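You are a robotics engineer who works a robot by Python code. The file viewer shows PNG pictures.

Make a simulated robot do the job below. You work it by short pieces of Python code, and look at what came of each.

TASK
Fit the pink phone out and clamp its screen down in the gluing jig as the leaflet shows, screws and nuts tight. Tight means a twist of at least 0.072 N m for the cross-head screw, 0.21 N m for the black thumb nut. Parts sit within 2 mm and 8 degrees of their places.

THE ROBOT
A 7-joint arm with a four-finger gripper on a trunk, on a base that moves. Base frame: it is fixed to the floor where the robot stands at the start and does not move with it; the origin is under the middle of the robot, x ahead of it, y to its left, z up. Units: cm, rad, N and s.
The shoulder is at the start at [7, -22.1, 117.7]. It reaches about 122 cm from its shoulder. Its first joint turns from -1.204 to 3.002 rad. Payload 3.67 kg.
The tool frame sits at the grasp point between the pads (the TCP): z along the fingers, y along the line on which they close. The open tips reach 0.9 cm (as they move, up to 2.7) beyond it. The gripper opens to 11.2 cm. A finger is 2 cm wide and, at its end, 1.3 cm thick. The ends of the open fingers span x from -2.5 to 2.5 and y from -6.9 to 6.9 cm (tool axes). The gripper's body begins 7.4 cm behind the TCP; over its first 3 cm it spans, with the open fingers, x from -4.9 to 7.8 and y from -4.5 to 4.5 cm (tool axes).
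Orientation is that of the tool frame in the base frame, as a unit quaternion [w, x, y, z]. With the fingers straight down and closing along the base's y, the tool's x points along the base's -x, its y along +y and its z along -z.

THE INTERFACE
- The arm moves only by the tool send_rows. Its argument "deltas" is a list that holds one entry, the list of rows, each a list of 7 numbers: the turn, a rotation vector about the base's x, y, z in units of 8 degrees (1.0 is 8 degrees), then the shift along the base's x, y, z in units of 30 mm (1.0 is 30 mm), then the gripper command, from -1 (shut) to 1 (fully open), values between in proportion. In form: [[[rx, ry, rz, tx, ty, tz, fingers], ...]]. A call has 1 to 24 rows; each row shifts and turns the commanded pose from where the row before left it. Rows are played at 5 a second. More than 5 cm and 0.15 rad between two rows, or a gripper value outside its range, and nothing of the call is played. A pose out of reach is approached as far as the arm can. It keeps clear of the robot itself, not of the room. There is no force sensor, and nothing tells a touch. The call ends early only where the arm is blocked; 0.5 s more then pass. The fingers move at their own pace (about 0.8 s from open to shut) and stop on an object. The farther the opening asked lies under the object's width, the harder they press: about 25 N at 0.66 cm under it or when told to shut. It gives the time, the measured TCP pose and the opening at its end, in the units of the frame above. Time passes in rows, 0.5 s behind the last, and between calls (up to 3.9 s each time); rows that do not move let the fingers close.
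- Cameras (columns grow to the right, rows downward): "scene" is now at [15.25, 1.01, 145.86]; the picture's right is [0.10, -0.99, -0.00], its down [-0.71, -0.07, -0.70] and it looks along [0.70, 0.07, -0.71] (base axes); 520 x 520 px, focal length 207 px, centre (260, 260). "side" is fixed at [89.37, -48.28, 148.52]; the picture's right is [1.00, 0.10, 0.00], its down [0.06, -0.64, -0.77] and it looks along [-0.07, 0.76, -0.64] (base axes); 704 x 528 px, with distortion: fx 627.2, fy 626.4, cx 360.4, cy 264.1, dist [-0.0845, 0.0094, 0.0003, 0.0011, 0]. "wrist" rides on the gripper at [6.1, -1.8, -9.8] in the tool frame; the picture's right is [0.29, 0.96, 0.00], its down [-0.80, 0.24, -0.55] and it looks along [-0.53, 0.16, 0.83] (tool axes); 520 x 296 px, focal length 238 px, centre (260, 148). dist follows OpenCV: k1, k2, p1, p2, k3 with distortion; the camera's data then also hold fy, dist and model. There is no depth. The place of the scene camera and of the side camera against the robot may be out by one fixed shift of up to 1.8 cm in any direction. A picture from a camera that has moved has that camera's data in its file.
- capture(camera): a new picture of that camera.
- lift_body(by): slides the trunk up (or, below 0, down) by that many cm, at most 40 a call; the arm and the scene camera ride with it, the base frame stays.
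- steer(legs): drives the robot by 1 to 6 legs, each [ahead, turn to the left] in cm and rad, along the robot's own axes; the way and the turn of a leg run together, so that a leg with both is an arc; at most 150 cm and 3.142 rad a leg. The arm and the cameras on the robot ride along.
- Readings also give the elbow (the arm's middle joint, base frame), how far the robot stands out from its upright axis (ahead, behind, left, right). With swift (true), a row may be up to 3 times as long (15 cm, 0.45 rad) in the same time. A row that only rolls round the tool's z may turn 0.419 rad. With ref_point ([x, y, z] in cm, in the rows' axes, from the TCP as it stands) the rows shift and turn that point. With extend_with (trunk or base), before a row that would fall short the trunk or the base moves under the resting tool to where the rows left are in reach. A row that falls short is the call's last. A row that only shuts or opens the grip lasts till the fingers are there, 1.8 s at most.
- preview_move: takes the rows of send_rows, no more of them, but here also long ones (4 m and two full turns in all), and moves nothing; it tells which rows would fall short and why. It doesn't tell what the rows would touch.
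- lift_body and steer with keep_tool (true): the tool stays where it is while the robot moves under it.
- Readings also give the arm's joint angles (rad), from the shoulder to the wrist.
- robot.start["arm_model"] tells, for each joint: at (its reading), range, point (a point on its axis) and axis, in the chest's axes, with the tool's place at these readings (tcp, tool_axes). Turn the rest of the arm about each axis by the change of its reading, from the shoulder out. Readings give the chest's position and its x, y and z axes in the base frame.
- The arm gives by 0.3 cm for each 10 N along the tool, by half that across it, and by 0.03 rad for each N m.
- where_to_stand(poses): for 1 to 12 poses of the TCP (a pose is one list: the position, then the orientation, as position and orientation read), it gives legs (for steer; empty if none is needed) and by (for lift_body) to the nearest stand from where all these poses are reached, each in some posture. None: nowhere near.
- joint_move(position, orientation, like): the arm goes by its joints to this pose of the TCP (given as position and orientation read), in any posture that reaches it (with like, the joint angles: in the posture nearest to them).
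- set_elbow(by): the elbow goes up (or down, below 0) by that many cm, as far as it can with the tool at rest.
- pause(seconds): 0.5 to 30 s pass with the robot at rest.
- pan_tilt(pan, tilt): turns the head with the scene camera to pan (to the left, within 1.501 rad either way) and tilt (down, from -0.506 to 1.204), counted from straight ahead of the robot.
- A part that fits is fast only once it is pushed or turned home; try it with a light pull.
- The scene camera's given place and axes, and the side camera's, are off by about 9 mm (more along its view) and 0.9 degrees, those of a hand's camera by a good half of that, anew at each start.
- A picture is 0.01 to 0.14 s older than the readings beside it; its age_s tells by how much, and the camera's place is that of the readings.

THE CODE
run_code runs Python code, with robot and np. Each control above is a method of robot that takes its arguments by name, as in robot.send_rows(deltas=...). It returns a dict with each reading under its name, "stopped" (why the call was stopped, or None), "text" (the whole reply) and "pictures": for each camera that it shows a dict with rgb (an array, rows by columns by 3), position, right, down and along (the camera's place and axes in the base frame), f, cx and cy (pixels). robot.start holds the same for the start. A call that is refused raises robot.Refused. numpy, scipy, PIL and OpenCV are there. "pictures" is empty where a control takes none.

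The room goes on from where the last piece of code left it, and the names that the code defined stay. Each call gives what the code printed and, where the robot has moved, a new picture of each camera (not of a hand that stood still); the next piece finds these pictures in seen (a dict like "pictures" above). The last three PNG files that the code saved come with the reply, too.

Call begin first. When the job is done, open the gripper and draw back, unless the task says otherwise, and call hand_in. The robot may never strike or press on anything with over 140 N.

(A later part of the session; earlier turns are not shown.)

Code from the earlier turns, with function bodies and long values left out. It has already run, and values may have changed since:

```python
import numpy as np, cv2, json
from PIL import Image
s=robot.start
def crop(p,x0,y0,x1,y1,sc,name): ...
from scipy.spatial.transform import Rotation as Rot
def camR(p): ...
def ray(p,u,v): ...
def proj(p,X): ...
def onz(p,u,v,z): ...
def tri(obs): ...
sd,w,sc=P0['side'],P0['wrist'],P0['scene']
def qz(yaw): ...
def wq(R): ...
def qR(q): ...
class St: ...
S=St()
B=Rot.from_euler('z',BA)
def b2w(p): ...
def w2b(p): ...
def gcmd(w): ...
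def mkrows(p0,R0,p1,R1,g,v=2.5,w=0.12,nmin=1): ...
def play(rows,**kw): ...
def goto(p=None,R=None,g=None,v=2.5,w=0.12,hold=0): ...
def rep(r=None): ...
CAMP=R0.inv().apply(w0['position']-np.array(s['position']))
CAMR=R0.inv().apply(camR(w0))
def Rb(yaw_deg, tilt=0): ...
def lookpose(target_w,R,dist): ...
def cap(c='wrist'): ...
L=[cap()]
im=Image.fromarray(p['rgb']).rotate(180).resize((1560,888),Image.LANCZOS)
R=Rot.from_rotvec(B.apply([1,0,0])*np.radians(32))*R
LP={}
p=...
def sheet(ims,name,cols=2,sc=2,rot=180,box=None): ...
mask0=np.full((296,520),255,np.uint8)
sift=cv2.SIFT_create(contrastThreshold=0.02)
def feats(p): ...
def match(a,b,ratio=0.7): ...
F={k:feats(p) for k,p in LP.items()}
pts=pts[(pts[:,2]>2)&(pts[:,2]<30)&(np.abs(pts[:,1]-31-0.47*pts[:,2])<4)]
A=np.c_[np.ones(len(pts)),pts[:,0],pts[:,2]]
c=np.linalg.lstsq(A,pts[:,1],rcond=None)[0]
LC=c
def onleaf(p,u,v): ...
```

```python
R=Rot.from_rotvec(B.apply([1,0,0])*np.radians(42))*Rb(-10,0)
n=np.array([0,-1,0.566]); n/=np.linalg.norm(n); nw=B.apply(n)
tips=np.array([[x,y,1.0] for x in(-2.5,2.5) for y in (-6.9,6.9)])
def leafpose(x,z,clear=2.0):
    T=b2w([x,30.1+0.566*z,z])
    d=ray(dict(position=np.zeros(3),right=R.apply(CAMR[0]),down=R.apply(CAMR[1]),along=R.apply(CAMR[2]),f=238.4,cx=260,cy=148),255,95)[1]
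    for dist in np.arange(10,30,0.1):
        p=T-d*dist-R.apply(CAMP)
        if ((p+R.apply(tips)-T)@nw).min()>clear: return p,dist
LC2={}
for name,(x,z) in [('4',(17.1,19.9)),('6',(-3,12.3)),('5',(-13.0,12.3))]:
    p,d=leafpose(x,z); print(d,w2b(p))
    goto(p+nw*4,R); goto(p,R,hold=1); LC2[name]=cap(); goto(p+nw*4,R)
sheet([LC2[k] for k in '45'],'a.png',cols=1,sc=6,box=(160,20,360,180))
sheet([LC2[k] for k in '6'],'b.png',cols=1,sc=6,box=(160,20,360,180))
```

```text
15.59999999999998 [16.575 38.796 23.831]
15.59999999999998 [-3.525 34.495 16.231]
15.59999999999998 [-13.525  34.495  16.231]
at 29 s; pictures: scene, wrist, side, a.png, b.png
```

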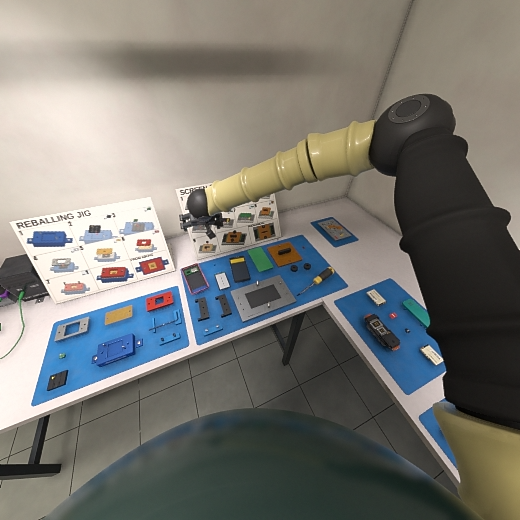

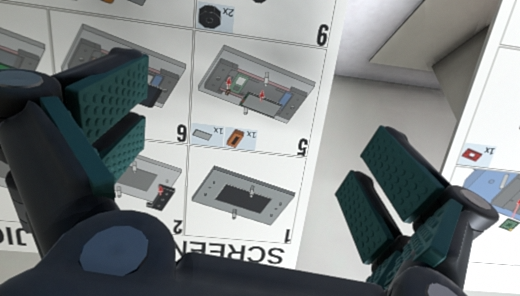

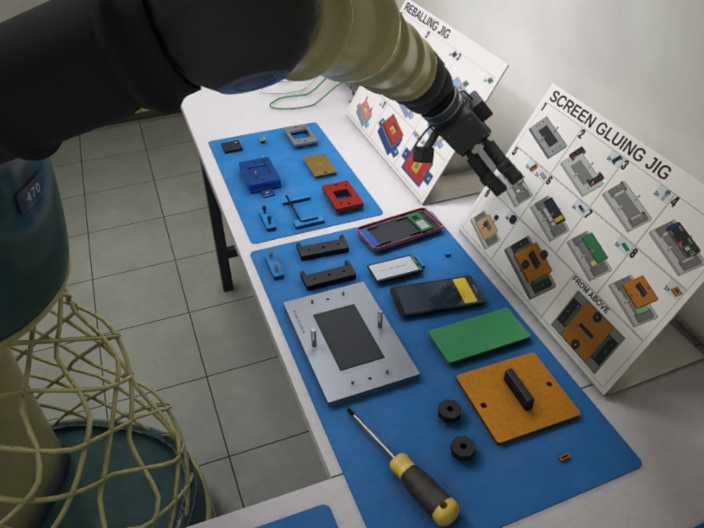

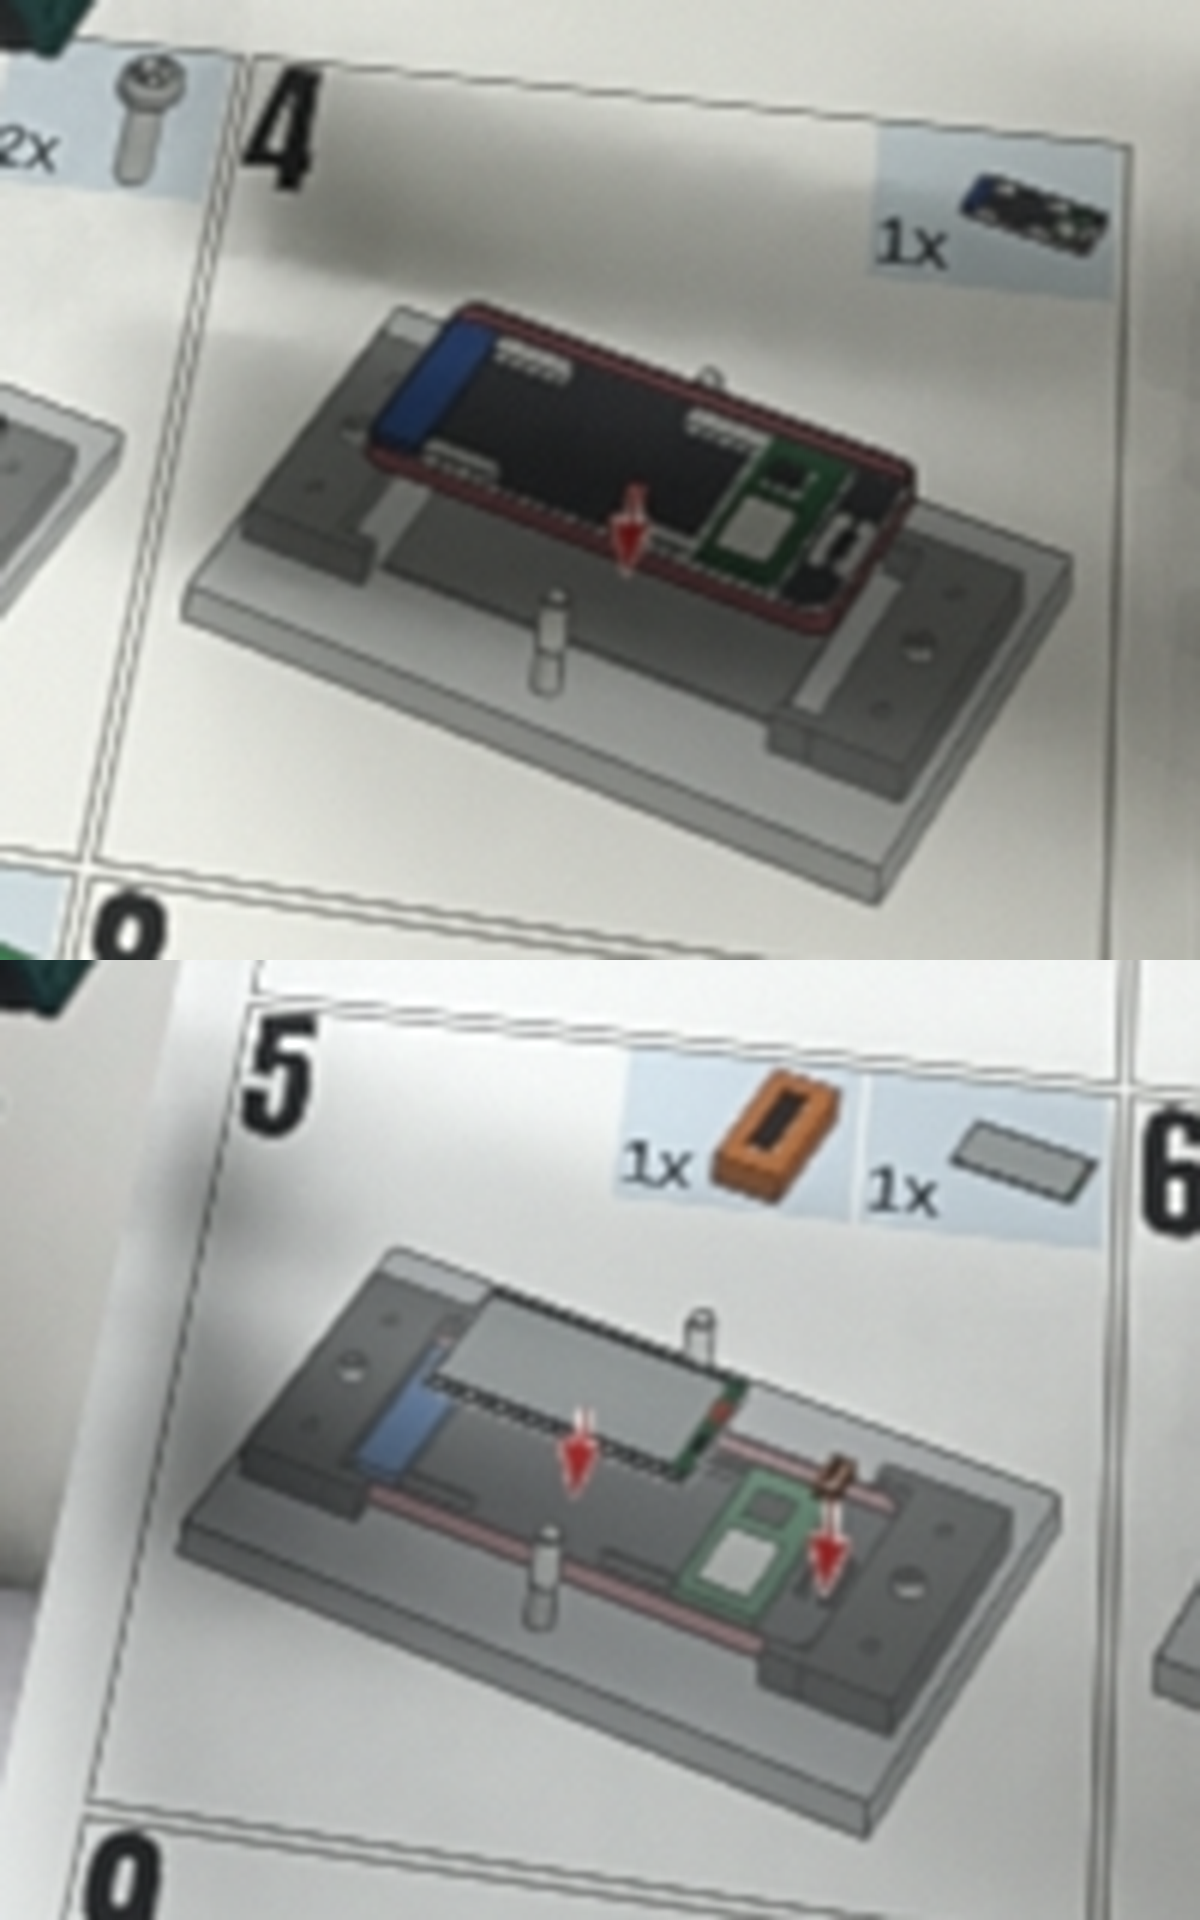

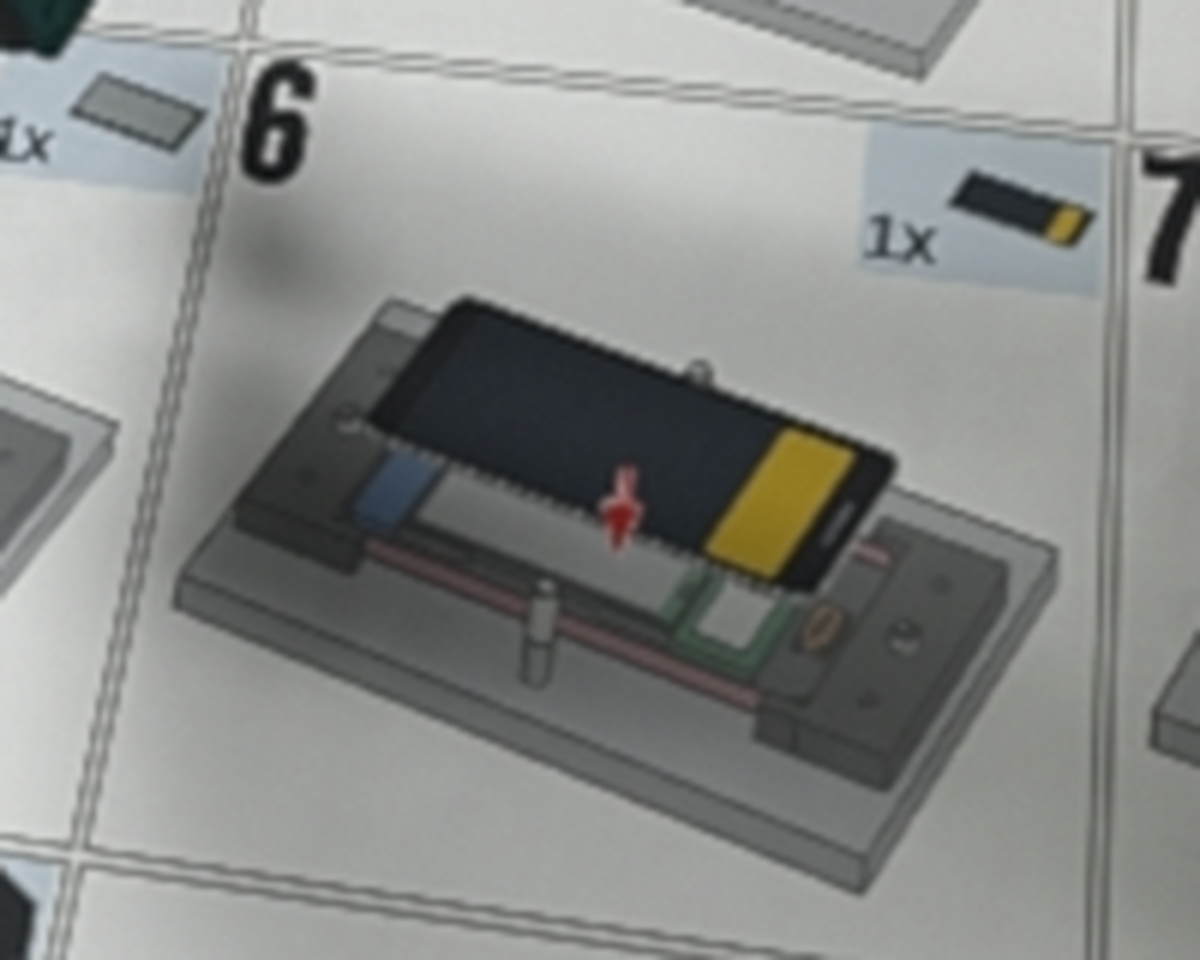

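```python
ALL=[]
def cap(c='wrist',tag=None):
    r=robot.capture(camera=c); p=dict(r['pictures'][c]); l=S.last
    p['tp']=np.array(l['position']); p['tR']=qR(l['orientation']); p['cp']=S.p.copy(); p['cR']=S.R; p['q']=np.array(l['joint angles']); p['grip']=l['grip_width']; p['tag']=tag; p['cam']=c
    p['chest']=(np.array(l['chest position']),np.array(l['chest axes'])); p['id']=len(ALL); ALL.append(p); return p
def Rdown(yaw,lean=0):
    # camera looks straight down (lean 0), picture's right = bench -X at yaw 0
    M=np.array([[-1,0,0],[0,1,0],[0,0,-1.]]) # rows right, down, along (bench)
    Rc=Rot.from_euler('z',np.radians(yaw))*Rot.from_euler('x',np.radians(lean))
    Mw=B.apply(Rc.apply(M))
    return Rot.align_vectors(Mw,CAMR)[0]
goto(b2w([-10,22,20]),Rb(-16,10))
R=Rdown(0,12)
V={}
for name,(x,y),d in [('pink',(-21,17),20),('batt',(-11.5,14),20),('screen',(-2.6,15),22),('green',(7,17),22),('orange',(19,15),23),('small',(29.5,16),19),('nuts',(21,6),20),('sd',(23,-2.5),26),('jig',(0,0),28),('stops',(-18,2),20),('screws',(-20.5,-6),19)]:
    p=lookpose(b2w([x,y,0.5]),R,d); 
    goto(p,R,hold=2); V[name]=cap(tag=name); rep()
sheet([V[k] for k in ['pink','batt','screen','green']],'a.png',sc=3,box=(130,0,390,260))
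sheet([V[k] for k in ['orange','small','nuts','sd']],'b.png',sc=3,box=(130,0,390,260))
sheet([V[k] for k in ['jig','stops','screws']],'c.png',sc=3,box=(130,0,390,260))
```

```text
t 32.9 b [-21.232  15.297   8.57 ] err [-0.108  0.165  0.079] rerr [-0.175 -0.014  0.165] grip 11.18 q [1.754, -0.155, 1.157, 1.318, 2.162, 1.456, -2.051]
t 34.3 b [-11.817  12.23    8.56 ] err [-0.193  0.098  0.069] rerr [-0.111  0.088  0.134] grip 11.18 q [1.785, 0.012, 1.124, 1.473, 2.131, 1.426, -2.084]
t 35.6 b [-2.985 12.799 10.54 ] err [-0.261  0.083  0.093] rerr [-0.111  0.088  0.134] grip 11.18 q [1.817, 0.122, 1.101, 1.473, 2.128, 1.466, -2.192]
t 36.8 b [ 6.816 14.714 10.56 ] err [-0.06  -0.002  0.113] rerr [-0.111  0.088  0.134] grip 11.18 q [1.805, 0.206, 1.08, 1.389, 2.093, 1.52, -2.337]
t 38.4 b [18.946 12.56  11.45 ] err [0.07  0.052 0.025] rerr [-0.111  0.088  0.134] grip 11.18 q [1.822, 0.347, 1.04, 1.379, 2.053, 1.548, -2.484]
t 40.0 b [29.385 14.448  7.59 ] err [0.009 0.108 0.077] rerr [-0.111  0.088  0.134] grip 11.18 q [1.749, 0.368, 1.014, 1.178, 2.004, 1.567, -2.679]
t 41.8 b [20.846  4.209  8.64 ] err [-0.031  0.077  0.149] rerr [-0.049 -0.058  0.162] grip 11.18 q [1.852, 0.492, 0.991, 1.613, 1.993, 1.47, -2.414]
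t 43.3 b [22.973 -5.747 14.2  ] err [ 0.097 -0.131 -0.16 ] rerr [-0.111  0.088  0.134] grip 11.18 q [1.981, 0.679, 0.969, 1.859, 1.984, 1.503, -2.365]
t 45.8 b [ 0.175 -3.616 16.37 ] err [ 0.299 -0.085  0.054] rerr [-0.175 -0.014  0.165] grip 11.18 q [1.974, 0.374, 1.093, 1.944, 2.129, 1.396, -2.023]
t 48.0 b [-18.145   0.305   8.51 ] err [-0.022  0.173  0.019] rerr [-0.175 -0.014  0.165] grip 11.18 q [1.845, 0.028, 1.131, 1.787, 2.128, 1.285, -1.841]
t 49.3 b [-20.422  -7.65    7.59 ] err [0.202 0.01  0.077] rerr [-0.049 -0.058  0.162] grip 11.18 q [1.864, 0.031, 1.121, 1.97, 2.091, 1.185, -1.693]
at 49 s; pictures: scene, wrist, side, a.png, b.png, c.png
```

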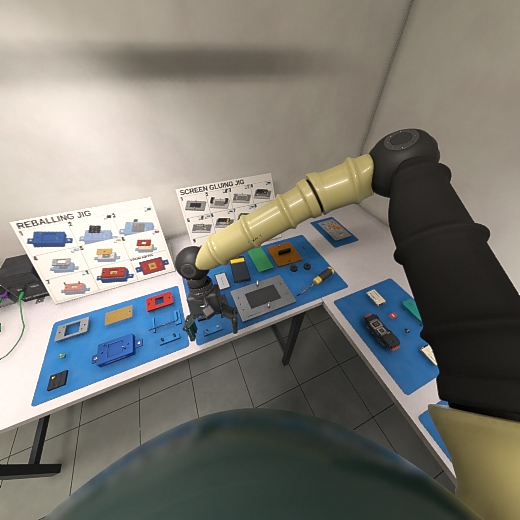

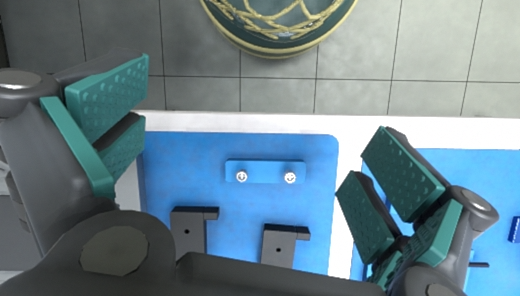

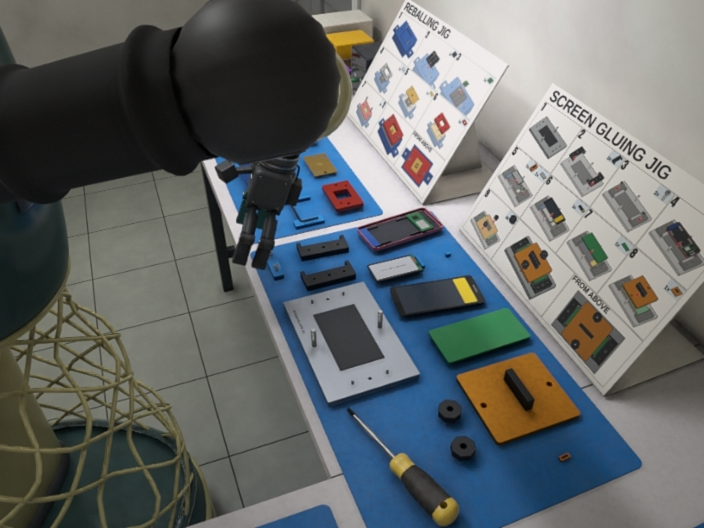

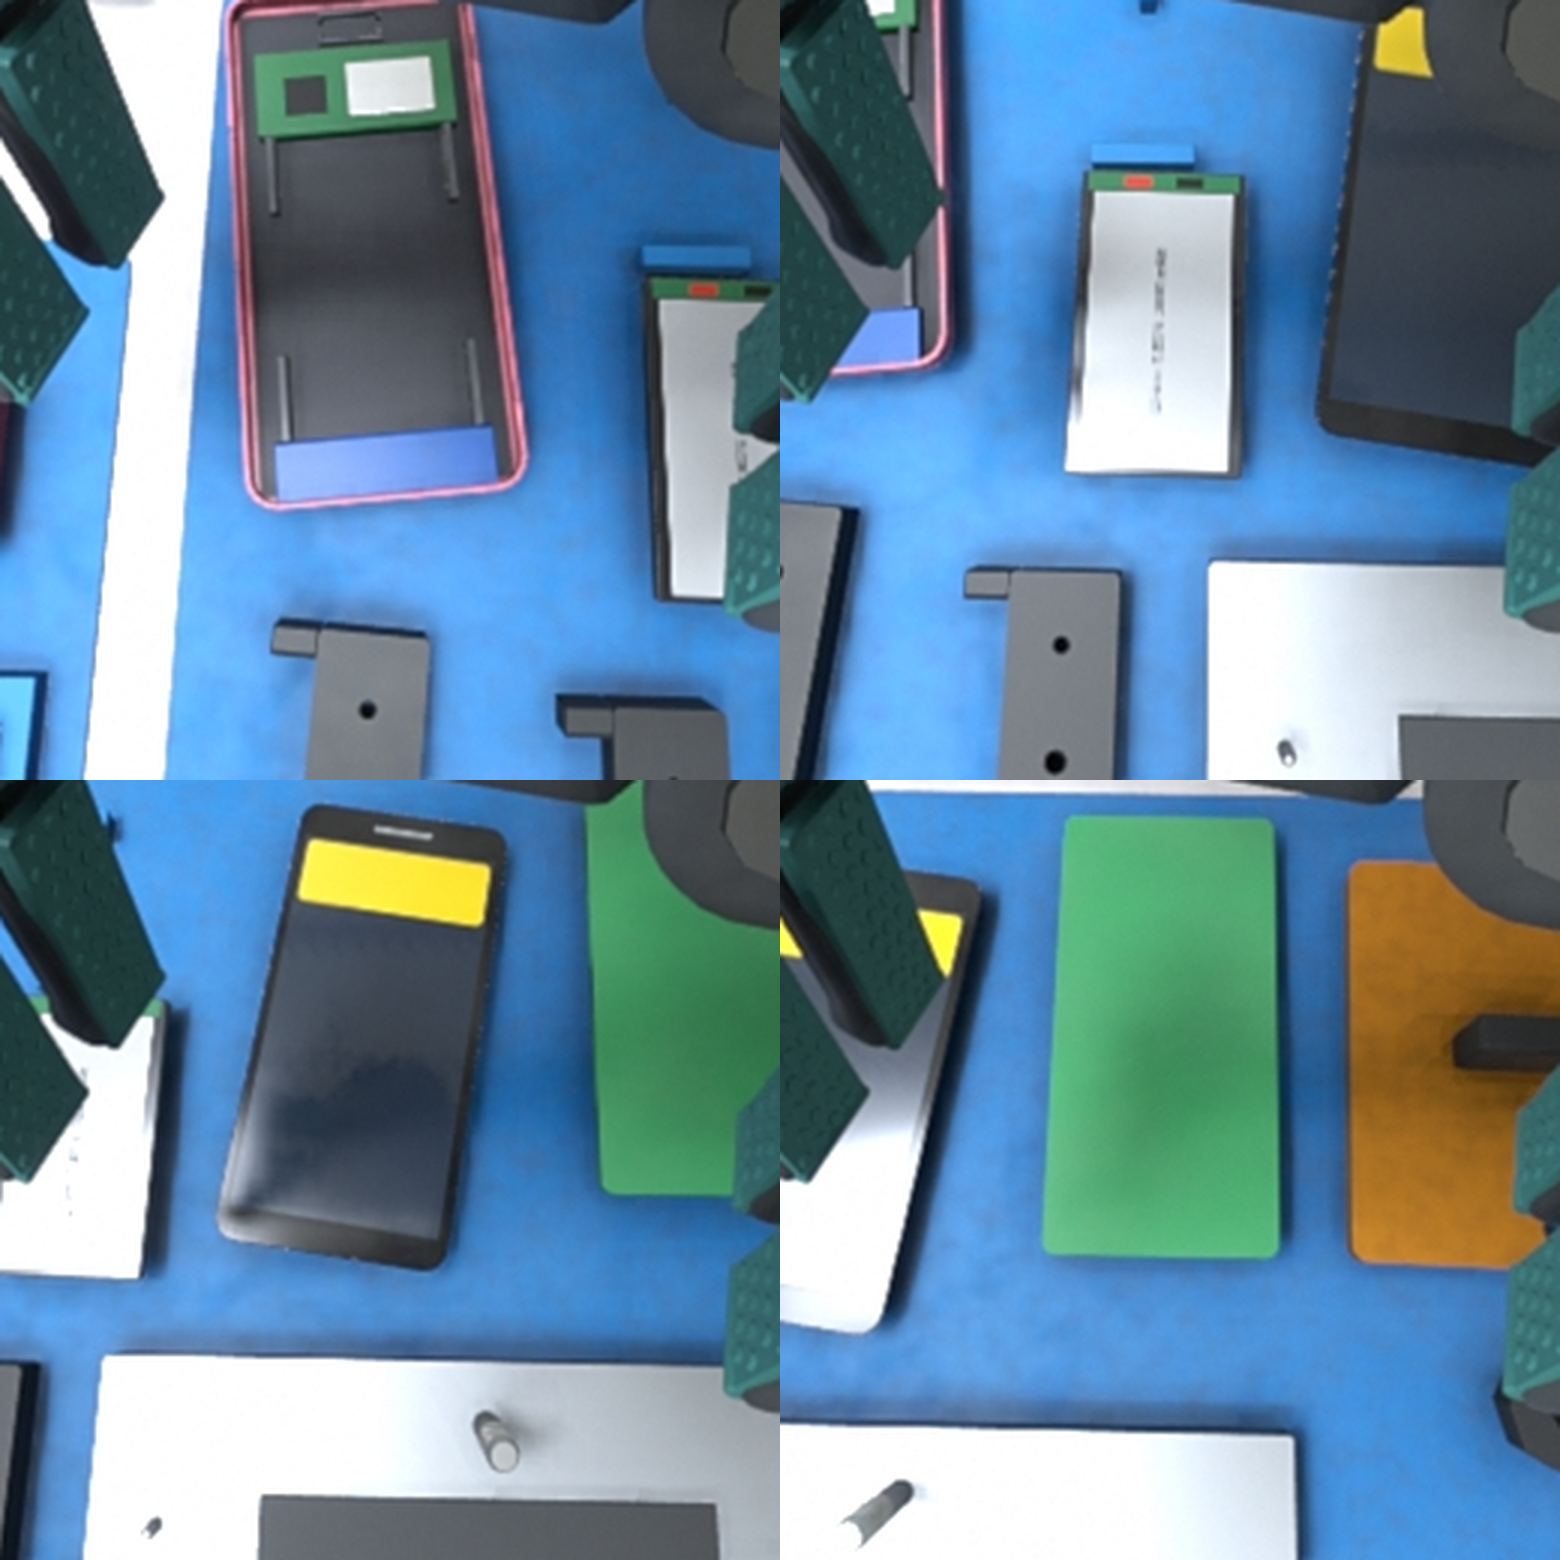

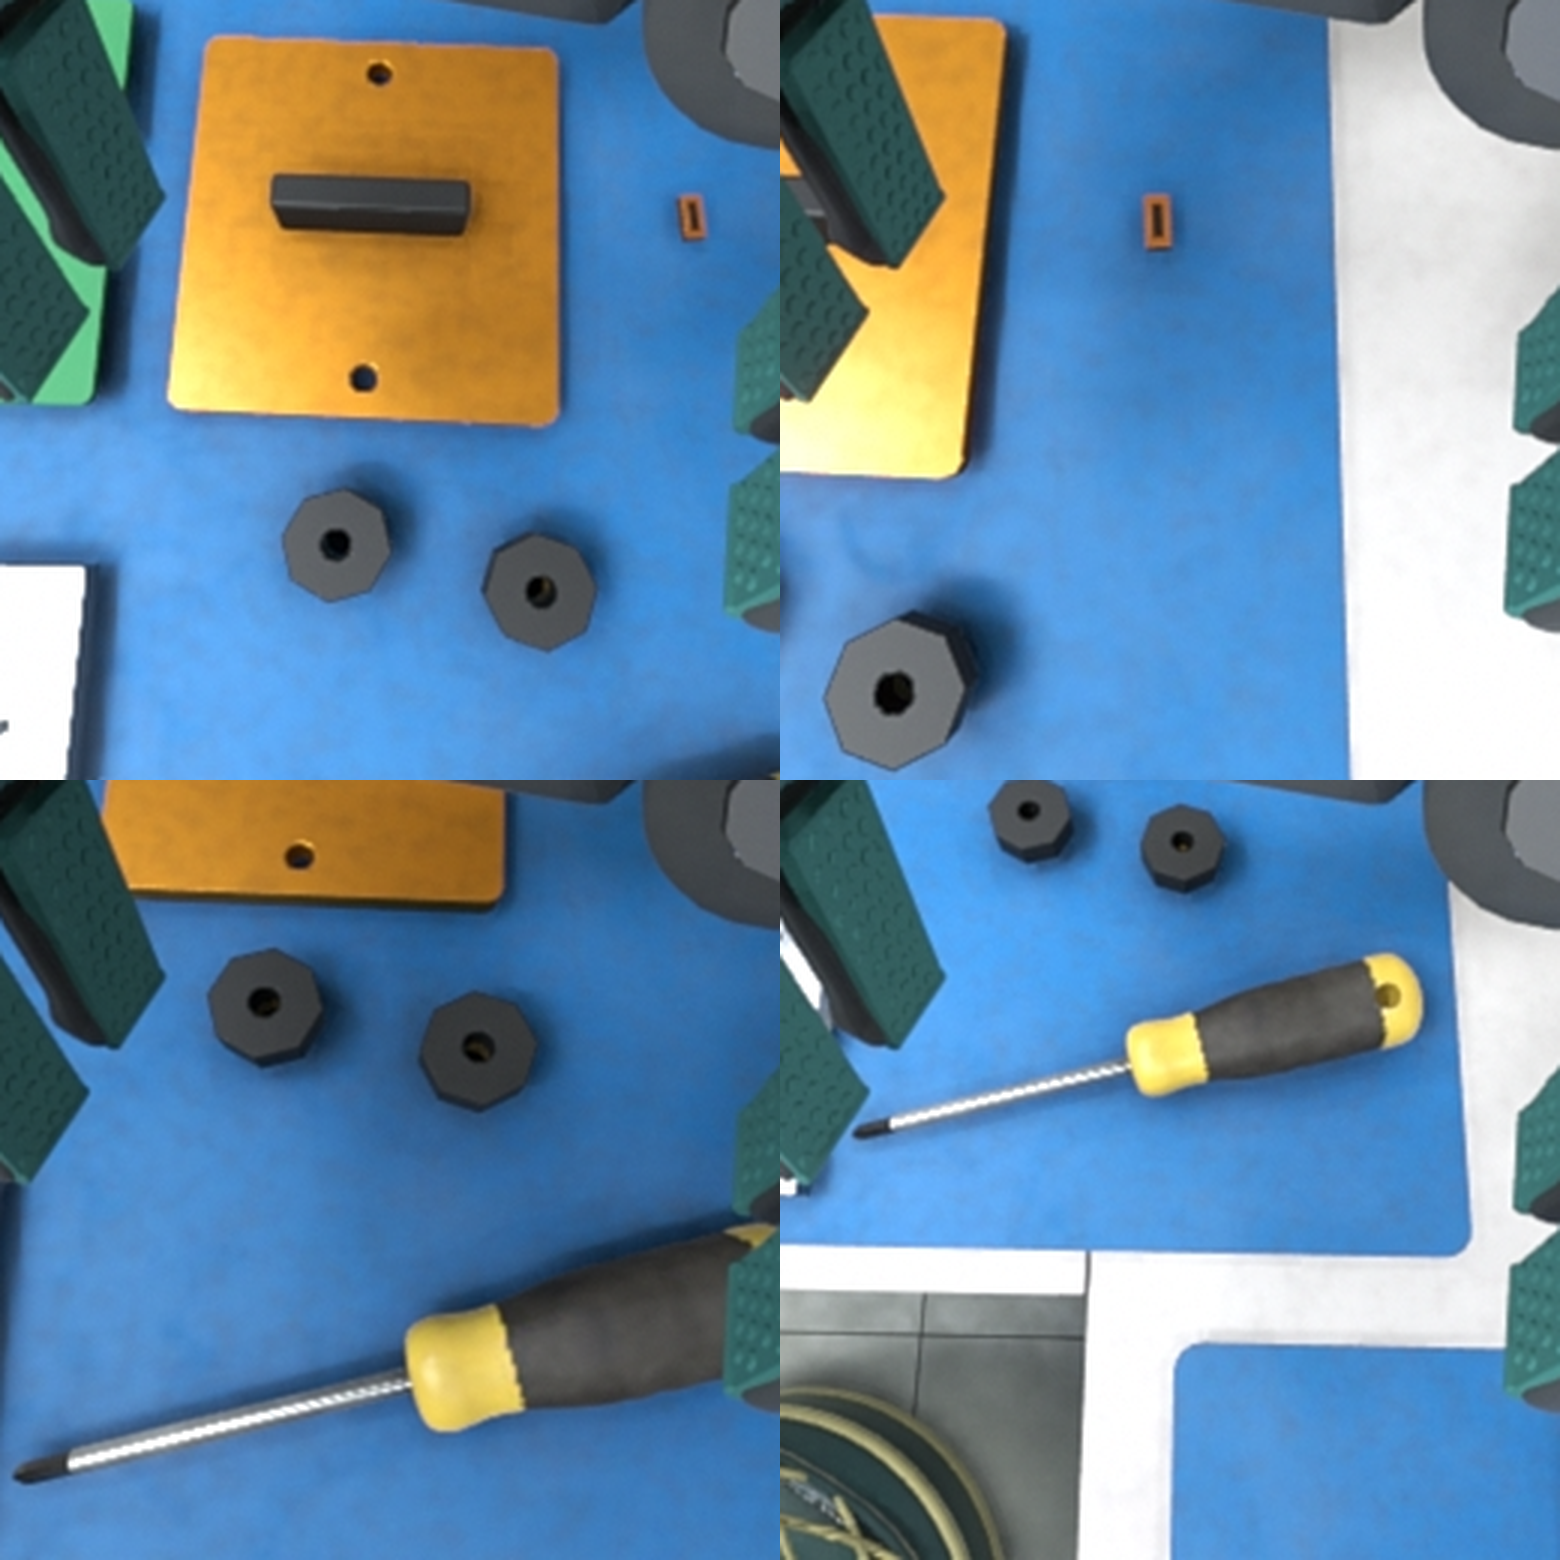

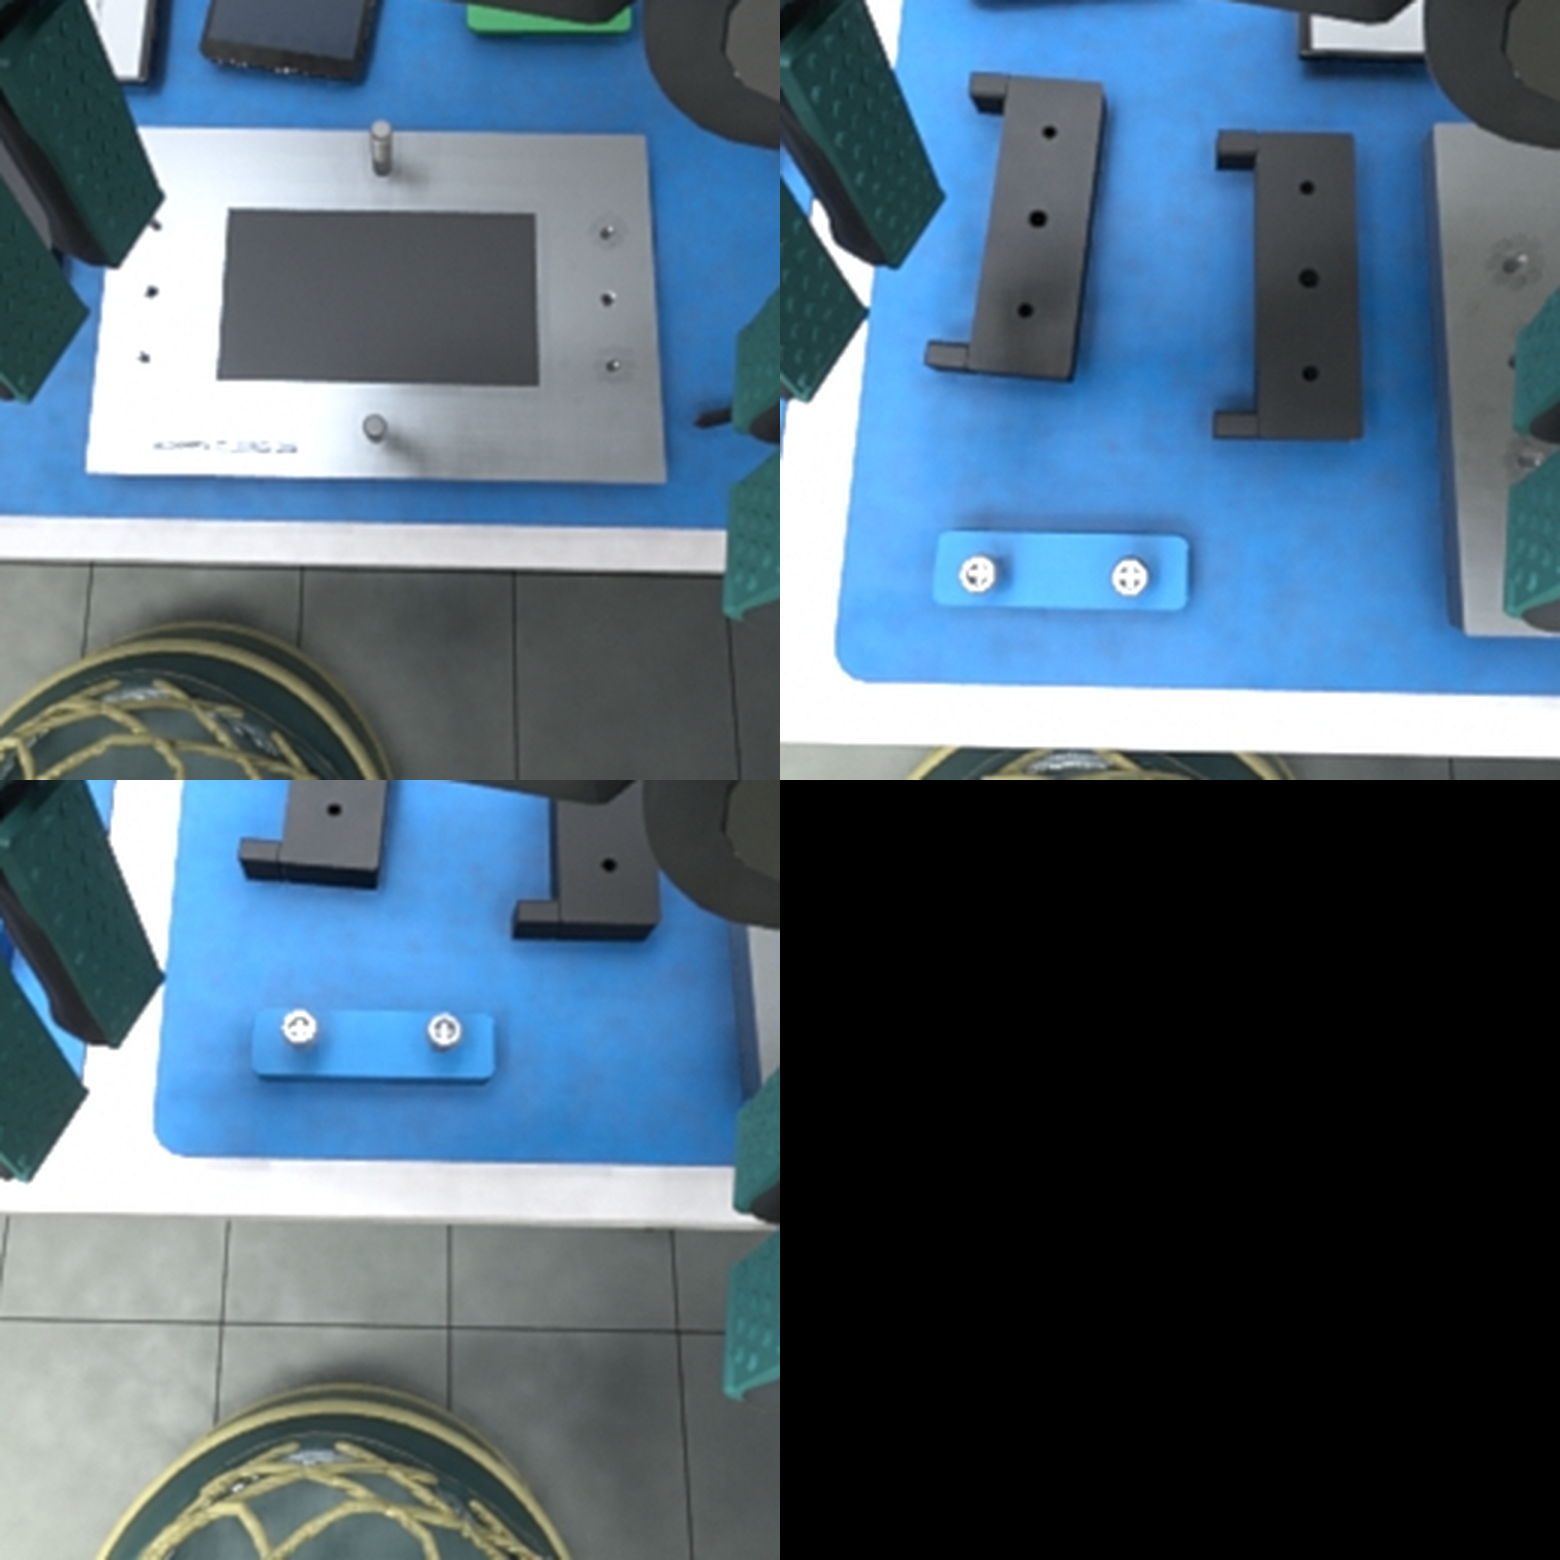

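```python
CAL=[]
T=b2w([-17,1.5,1.0])
goto(b2w([-17,0,14]),Rb(0))
seq=[(30,0,20),(0,0,17),(0,-25,22),(-45,10,22),(-90,0,18),(-90,-25,20),(-135,0,24),(-180,0,18),(-180,-25,20),(-180,15,22),(-225,0,20),(-265,0,18),(-265,-22,24)]
for yaw,tilt,d in seq:
    R=Rb(yaw,tilt); p=lookpose(T,R,d)
    if w2b(p)[2]<7: p=p+[0,0,7-w2b(p)[2]]
    goto(p,R,hold=3); CAL.append(cap(tag='cal')); rep()
sheet(CAL,'a.png',cols=4,sc=1.4,rot=0,box=(120,0,400,270))
```

```text
t 52.3 b [-13.551  -1.762   7.72 ] err [ 0.119  0.035 -0.018] rerr [-0.     0.     0.086] grip 11.18 q [1.899, 0.178, 1.105, 2.068, 1.686, 1.07, -2.389]
t 54.0 b [-16.123  -1.509   7.14 ] err [ 0.122 -0.081  0.14 ] rerr [-0.138 -0.084  0.006] grip 11.18 q [1.909, 0.115, 1.094, 2.046, 1.7, 1.042, -1.834]
t 55.5 b [-15.421   0.019  11.3  ] err [0.022 0.026 0.326] rerr [0.056 0.151 0.069] grip 11.18 q [1.836, 0.089, 1.171, 1.782, 2.162, 1.382, -2.169]
t 58.1 b [-20.812  -4.384   8.59 ] err [0.005 0.135 0.284] rerr [ 0.104 -0.034  0.042] grip 11.18 q [2.143, -0.115, 1.004, 2.129, 1.667, 0.895, -0.785]
t 60.1 b [-20.395   0.615   7.16 ] err [0.064 0.03  0.16 ] rerr [0.    0.    0.083] grip 11.18 q [2.059, -0.068, 0.976, 1.97, 1.88, 0.846, -0.312]
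t 61.7 b [-18.219   0.163   9.19 ] err [ 0.03  -0.101  0.173] rerr [-0.263 -0.204  0.389] grip 11.18 q [1.887, 0.241, 1.073, 2.032, 1.951, 0.684, -0.576]
t 64.1 b [-22.927   4.856  11.03 ] err [ 0.097 -0.013 -0.038] rerr [-0.035  0.227  0.102] grip 11.18 q [2.164, -0.152, 0.962, 1.859, 2.112, 0.824, 0.307]
t 66.3 b [-17.868   4.948   6.99 ] err [ 0.048 -0.011 -0.01 ] rerr [0.139 0.084 0.144] grip 11.18 q [2.234, -0.215, 0.77, 1.881, 2.255, 0.621, 0.937]
t 69.0 b [-18.186   2.77    8.89 ] err [ 0.05   0.021 -0.127] rerr [0.241 0.122 0.13 ] grip 11.18 q [2.103, -0.017, 0.948, 2.155, 1.157, 0.808, 1.841]
t 71.0 b [-18.578   8.966   7.79 ] err [-0.022 -0.1    0.118] rerr [0.058 0.345 0.095] grip 11.18 q [1.88, -0.063, 1.059, 1.611, 2.14, 1.204, 0.892]
t 73.2 b [-14.681   5.706   8.05 ] err [-0.003  0.136  0.312] rerr [0.16  0.025 0.221] grip 11.18 q [2.114, -0.045, 0.874, 1.885, 2.026, 0.794, 1.815]
t 75.1 b [-13.672   2.829   7.03 ] err [-0.038  0.116  0.03 ] rerr [0.254 0.032 0.059] grip 11.18 q [2.229, -0.124, 0.757, 1.96, 2.149, 0.62, 2.463]
t 76.5 b [-14.918   3.554  12.94 ] err [-0.132 -0.024  0.117] rerr [ 0.154 -0.119  0.267] grip 11.18 q [2.37, -0.293, 0.827, 1.908, 2.105, 0.927, 2.62]
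at 77 s; pictures: scene, wrist, side, a.png
```

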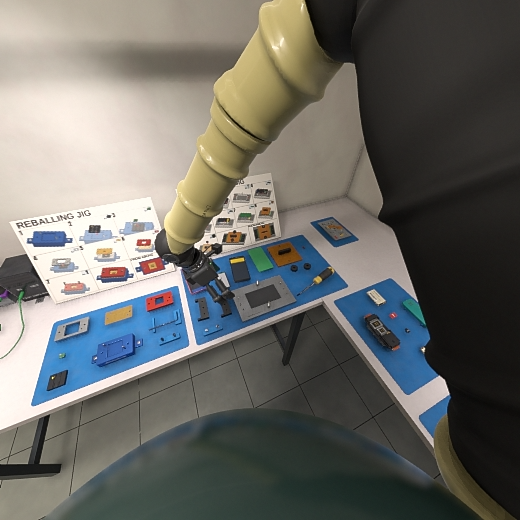

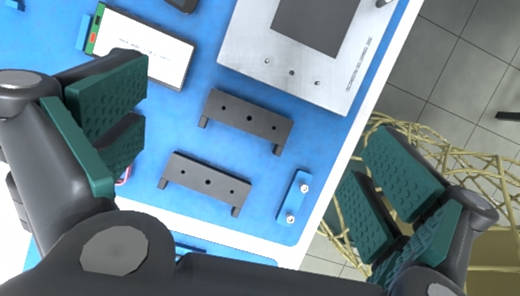

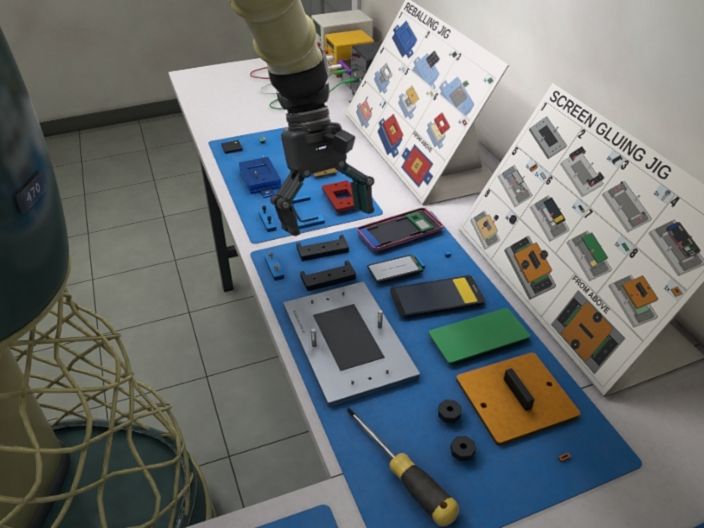

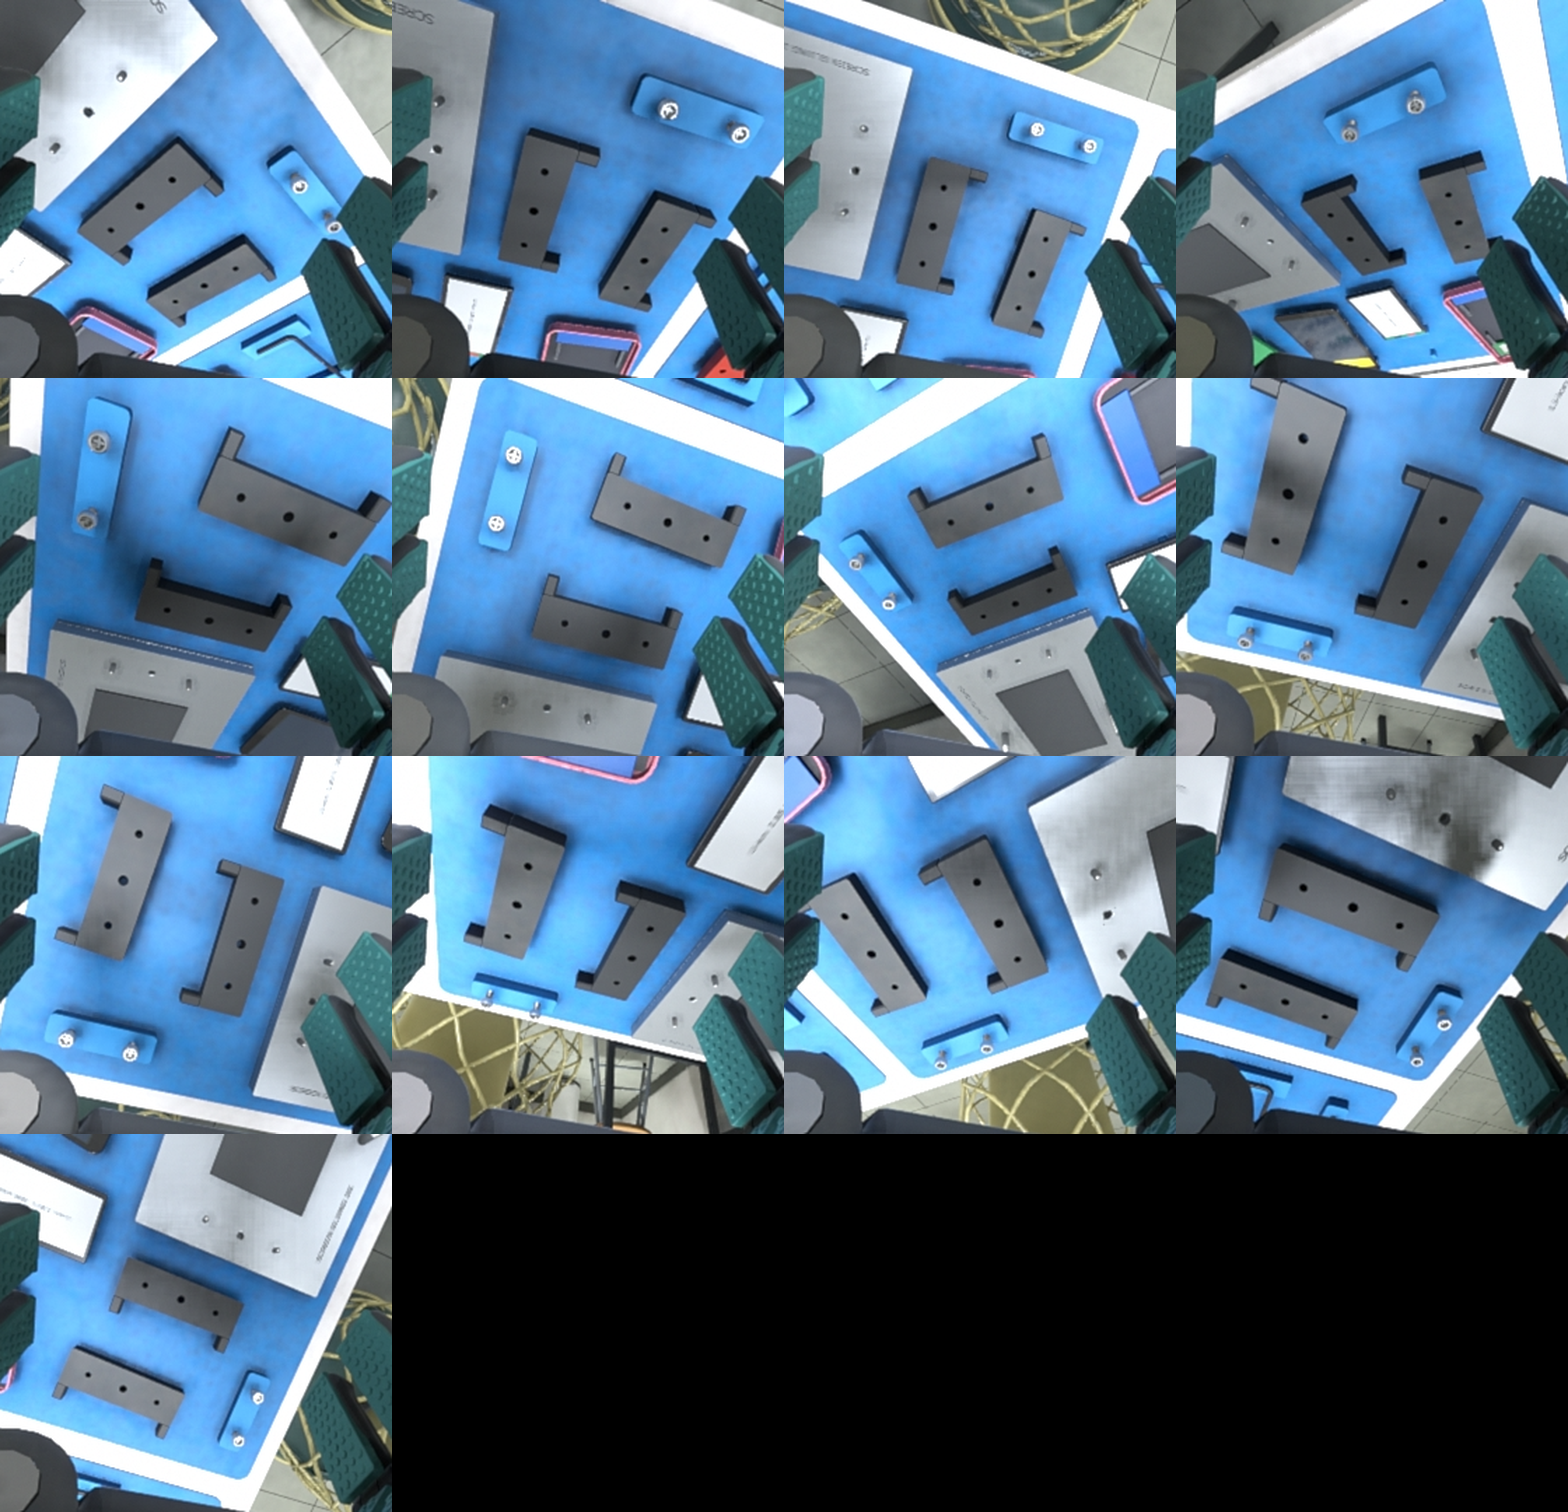

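```python
from scipy.optimize import least_squares
from scipy import ndimage as ndi
AM=s['arm_model']
def FK(q,chest):
    p=np.array(AM['tcp'],float); R=Rot.from_matrix(np.array(AM['tool_axes']).T)
    for i in range(6,-1,-1):
        a=np.array(AM['axis'][i]); a=a/np.linalg.norm(a); o=np.array(AM['point'][i]); r=Rot.from_rotvec(a*(q[i]-AM['at'][i]))
        p=o+r.apply(p-o); R=r*R
    C=Rot.from_matrix(np.array(chest[1]).T)
    return chest[0]+C.apply(p),C*R
print('chest',[ (p['chest'][0].round(2).tolist(),p['chest'][1][0].round(4).tolist()) for p in ALL])
ch=(np.mean([p['chest'][0] for p in ALL],0),np.mean([p['chest'][1] for p in ALL],0))
for p in ALL:
    fp,fR=FK(p['q'],ch); cR=Rot.align_vectors(camR(p),CAMR)[0]
    print(p['id'],'fk-cmd',fp-p['cp'],'read-cmd',p['tp']-p['cp'],'cam',p['cR'].inv().apply(p['position']-p['tp']),'rot fk',np.degrees((fR*p['cR'].inv()).as_rotvec()),'rot cam',np.degrees((cR*p['cR'].inv()).as_rotvec()))
```

```text
chest [([22.84, 14.82, 117.64], [0.9996, -0.0284, -0.0003]), ([22.83, 14.78, 117.85], [0.9996, -0.0282, -0.0003]), ([22.82, 14.81, 117.53], [0.9996, -0.0282, -0.0002]), ([22.82, 14.81, 117.53], [0.9996, -0.0282, -0.0002]), ([22.79, 14.76, 117.63], [0.9996, -0.0283, -0.0002]), ([22.77, 14.74, 117.63], [0.9996, -0.0284, 0.0]), ([22.78, 14.59, 117.68], [0.9996, -0.0284, -0.0004]), ([22.82, 14.63, 117.68], [0.9996, -0.0282, -0.0008]), ([22.75, 14.57, 117.69], [0.9996, -0.0285, -0.0002]), ([22.82, 14.72, 117.62], [0.9996, -0.0286, -0.0001]), ([22.72, 14.67, 117.78], [0.9996, -0.0284, -0.0003]), ([22.74, 14.69, 117.58], [0.9996, -0.0284, -0.0003]), ([22.74, 14.69, 117.58], [0.9996, -0.0284, -0.0003]), ([22.8, 14.63, 117.61], [0.9996, -0.0284, -0.0004]), ([22.75, 14.67, 117.63], [0.9996, -0.0284, 0.0001]), ([22.83, 14.75, 117.76], [0.9996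, -0.0284, -0.0002]), ([22.73, 14.63, 117.75], [0.9996, -0.0286, -0.0004]), ([22.77, 14.77, 117.63], [0.9996, -0.0283, -0.0002]), ([22.81, 14.84, 117.86], [0.9996, -0.0284, -0.0002]), ([22.8, 14.79, 117.9], [0.9996, -0.0284, -0.0001]), ([22.8, 14.8, 117.9], [0.9996, -0.0283, -0.0001]), ([22.78, 14.81, 117.84], [0.9996, -0.0284, 0.0001]), ([22.8, 14.83, 117.82], [0.9996, -0.0284, 0.0]), ([22.76, 14.85, 117.77], [0.9996, -0.0284, -0.0003])]
0 fk-cmd [0.103 0.066 0.054] read-cmd [0.097 0.172 0.079] cam [ 6.103 -1.949 -9.83 ] rot fk [ 0.004 -0.014  0.073] rot cam [-0.125 -0.012  0.182]
1 fk-cmd [-0.084  0.215 -0.003] read-cmd [-0.002  0.217  0.069] cam [ 6.165 -1.972 -9.836] rot fk [ 0.046 -0.018  0.174] rot cam [ 0.102 -0.032  0.201]
2 fk-cmd [-0.028  0.263  0.189] read-cmd [-0.046  0.27   0.093] cam [ 6.054 -1.967 -9.771] rot fk [0.089 0.034 0.108] rot cam [-0.01   0.11   0.082]
3 fk-cmd [-0.018  0.004  0.354] read-cmd [-0.03   0.052  0.113] cam [ 6.068 -1.972 -9.808] rot fk [0.005 0.004 0.03 ] rot cam [0.018 0.079 0.128]
4 fk-cmd [ 0.063  0.005 -0.079] read-cmd [ 0.078 -0.038  0.025] cam [ 6.086 -1.971 -9.705] rot fk [0.123 0.08  0.078] rot cam [0.06  0.114 0.084]
5 fk-cmd [-0.038  0.085  0.091] read-cmd [0.1   0.041 0.077] cam [ 6.226 -1.746 -9.721] rot fk [0.122 0.094 0.06 ] rot cam [-0.016 -0.03   0.12 ]
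6 fk-cmd [-0.063 -0.024  0.163] read-cmd [0.054 0.063 0.149] cam [ 6.17  -2.052 -9.771] rot fk [-0.094 -0.138  0.152] rot cam [-0.01  -0.124  0.007]
7 fk-cmd [-0.059 -0.1   -0.125] read-cmd [-0.072 -0.146 -0.16 ] cam [ 6.067 -1.809 -9.935] rot fk [ 0.002 -0.118  0.117] rot cam [ 0.078 -0.137  0.183]
8 fk-cmd [ 0.074 -0.24  -0.045] read-cmd [ 0.062 -0.305  0.054] cam [ 6.106 -1.875 -9.762] rot fk [-0.007 -0.011  0.019] rot cam [-0.049  0.088  0.1  ]
9 fk-cmd [0.109 0.168 0.197] read-cmd [0.143 0.099 0.019] cam [ 6.19  -1.923 -9.875] rot fk [-0.012 -0.015  0.024] rot cam [-0.16 -0.    0.14]
10 fk-cmd [ 0.035 -0.157  0.087] read-cmd [ 0.102 -0.175  0.077] cam [ 6.117 -1.87  -9.855] rot fk [-0.013 -0.01   0.082] rot cam [-0.005 -0.07   0.099]
11 fk-cmd [ 0.134 -0.042  0.263] read-cmd [ 0.086 -0.089 -0.018] cam [ 6.155 -1.847 -9.84 ] rot fk [-0.014  0.028  0.05 ] rot cam [-0.135 -0.073  0.214]
12 fk-cmd [ 0.063 -0.069  0.365] read-cmd [-0.016 -0.145  0.14 ] cam [ 6.122 -1.771 -9.84 ] rot fk [-0.091  0.024 -0.027] rot cam [-0.13   0.015  0.074]
13 fk-cmd [0.159 0.019 0.341] read-cmd [ 0.033 -0.008  0.326] cam [ 6.032 -1.966 -9.777] rot fk [ 0.172  0.035 -0.034] rot cam [0.174 0.061 0.118]
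14 fk-cmd [0.073 0.057 0.223] read-cmd [0.122 0.057 0.284] cam [ 6.188 -1.949 -9.621] rot fk [-0.017 -0.059 -0.068] rot cam [-0.135 -0.087 -0.012]
15 fk-cmd [0.098 0.01  0.033] read-cmd [ 0.056 -0.043  0.16 ] cam [ 6.012 -1.885 -9.68 ] rot fk [ 0.06  -0.017  0.124] rot cam [-0.037 -0.021  0.288]
16 fk-cmd [-0.131 -0.013  0.07 ] read-cmd [-0.076 -0.073  0.173] cam [ 6.056 -1.863 -9.821] rot fk [-0.275  0.154  0.465] rot cam [-0.337  0.274  0.432]
17 fk-cmd [-0.052 -0.079  0.049] read-cmd [ 0.033 -0.092 -0.038] cam [  5.963  -1.808 -10.   ] rot fk [0.074 0.224 0.147] rot cam [0.178 0.227 0.103]
18 fk-cmd [ 0.062  0.034 -0.061] read-cmd [ 0.012 -0.048 -0.01 ] cam [ 5.965 -1.751 -9.86 ] rot fk [ 0.36  -0.126  0.108] rot cam [ 0.269 -0.035  0.059]
19 fk-cmd [ 0.03  -0.101 -0.172] read-cmd [ 0.042 -0.035 -0.127] cam [  6.009  -1.736 -10.064] rot fk [0.226 0.031 0.187] rot cam [0.176 0.059 0.237]
20 fk-cmd [-0.052  0.007 -0.066] read-cmd [-0.099 -0.027  0.118] cam [ 6.02  -1.788 -9.792] rot fk [0.203 0.071 0.15 ] rot cam [0.366 0.189 0.121]
21 fk-cmd [ 0.102 -0.092  0.194] read-cmd [0.12  0.065 0.312] cam [ 5.986 -1.7   -9.79 ] rot fk [ 0.146 -0.094  0.22 ] rot cam [ 0.299 -0.219  0.219]
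22 fk-cmd [0.011 0.101 0.11 ] read-cmd [0.085 0.087 0.03 ] cam [ 6.207 -1.793 -9.97 ] rot fk [ 0.302 -0.273  0.162] rot cam [ 0.412 -0.41   0.203]
23 fk-cmd [-0.077  0.151  0.194] read-cmd [-0.082  0.106  0.117] cam [ 6.047 -1.774 -9.874] rot fk [-0.046 -0.175  0.163] rot cam [ 0.018 -0.346  0.32 ]
at 77 s; pictures: none, as the robot has not moved
```

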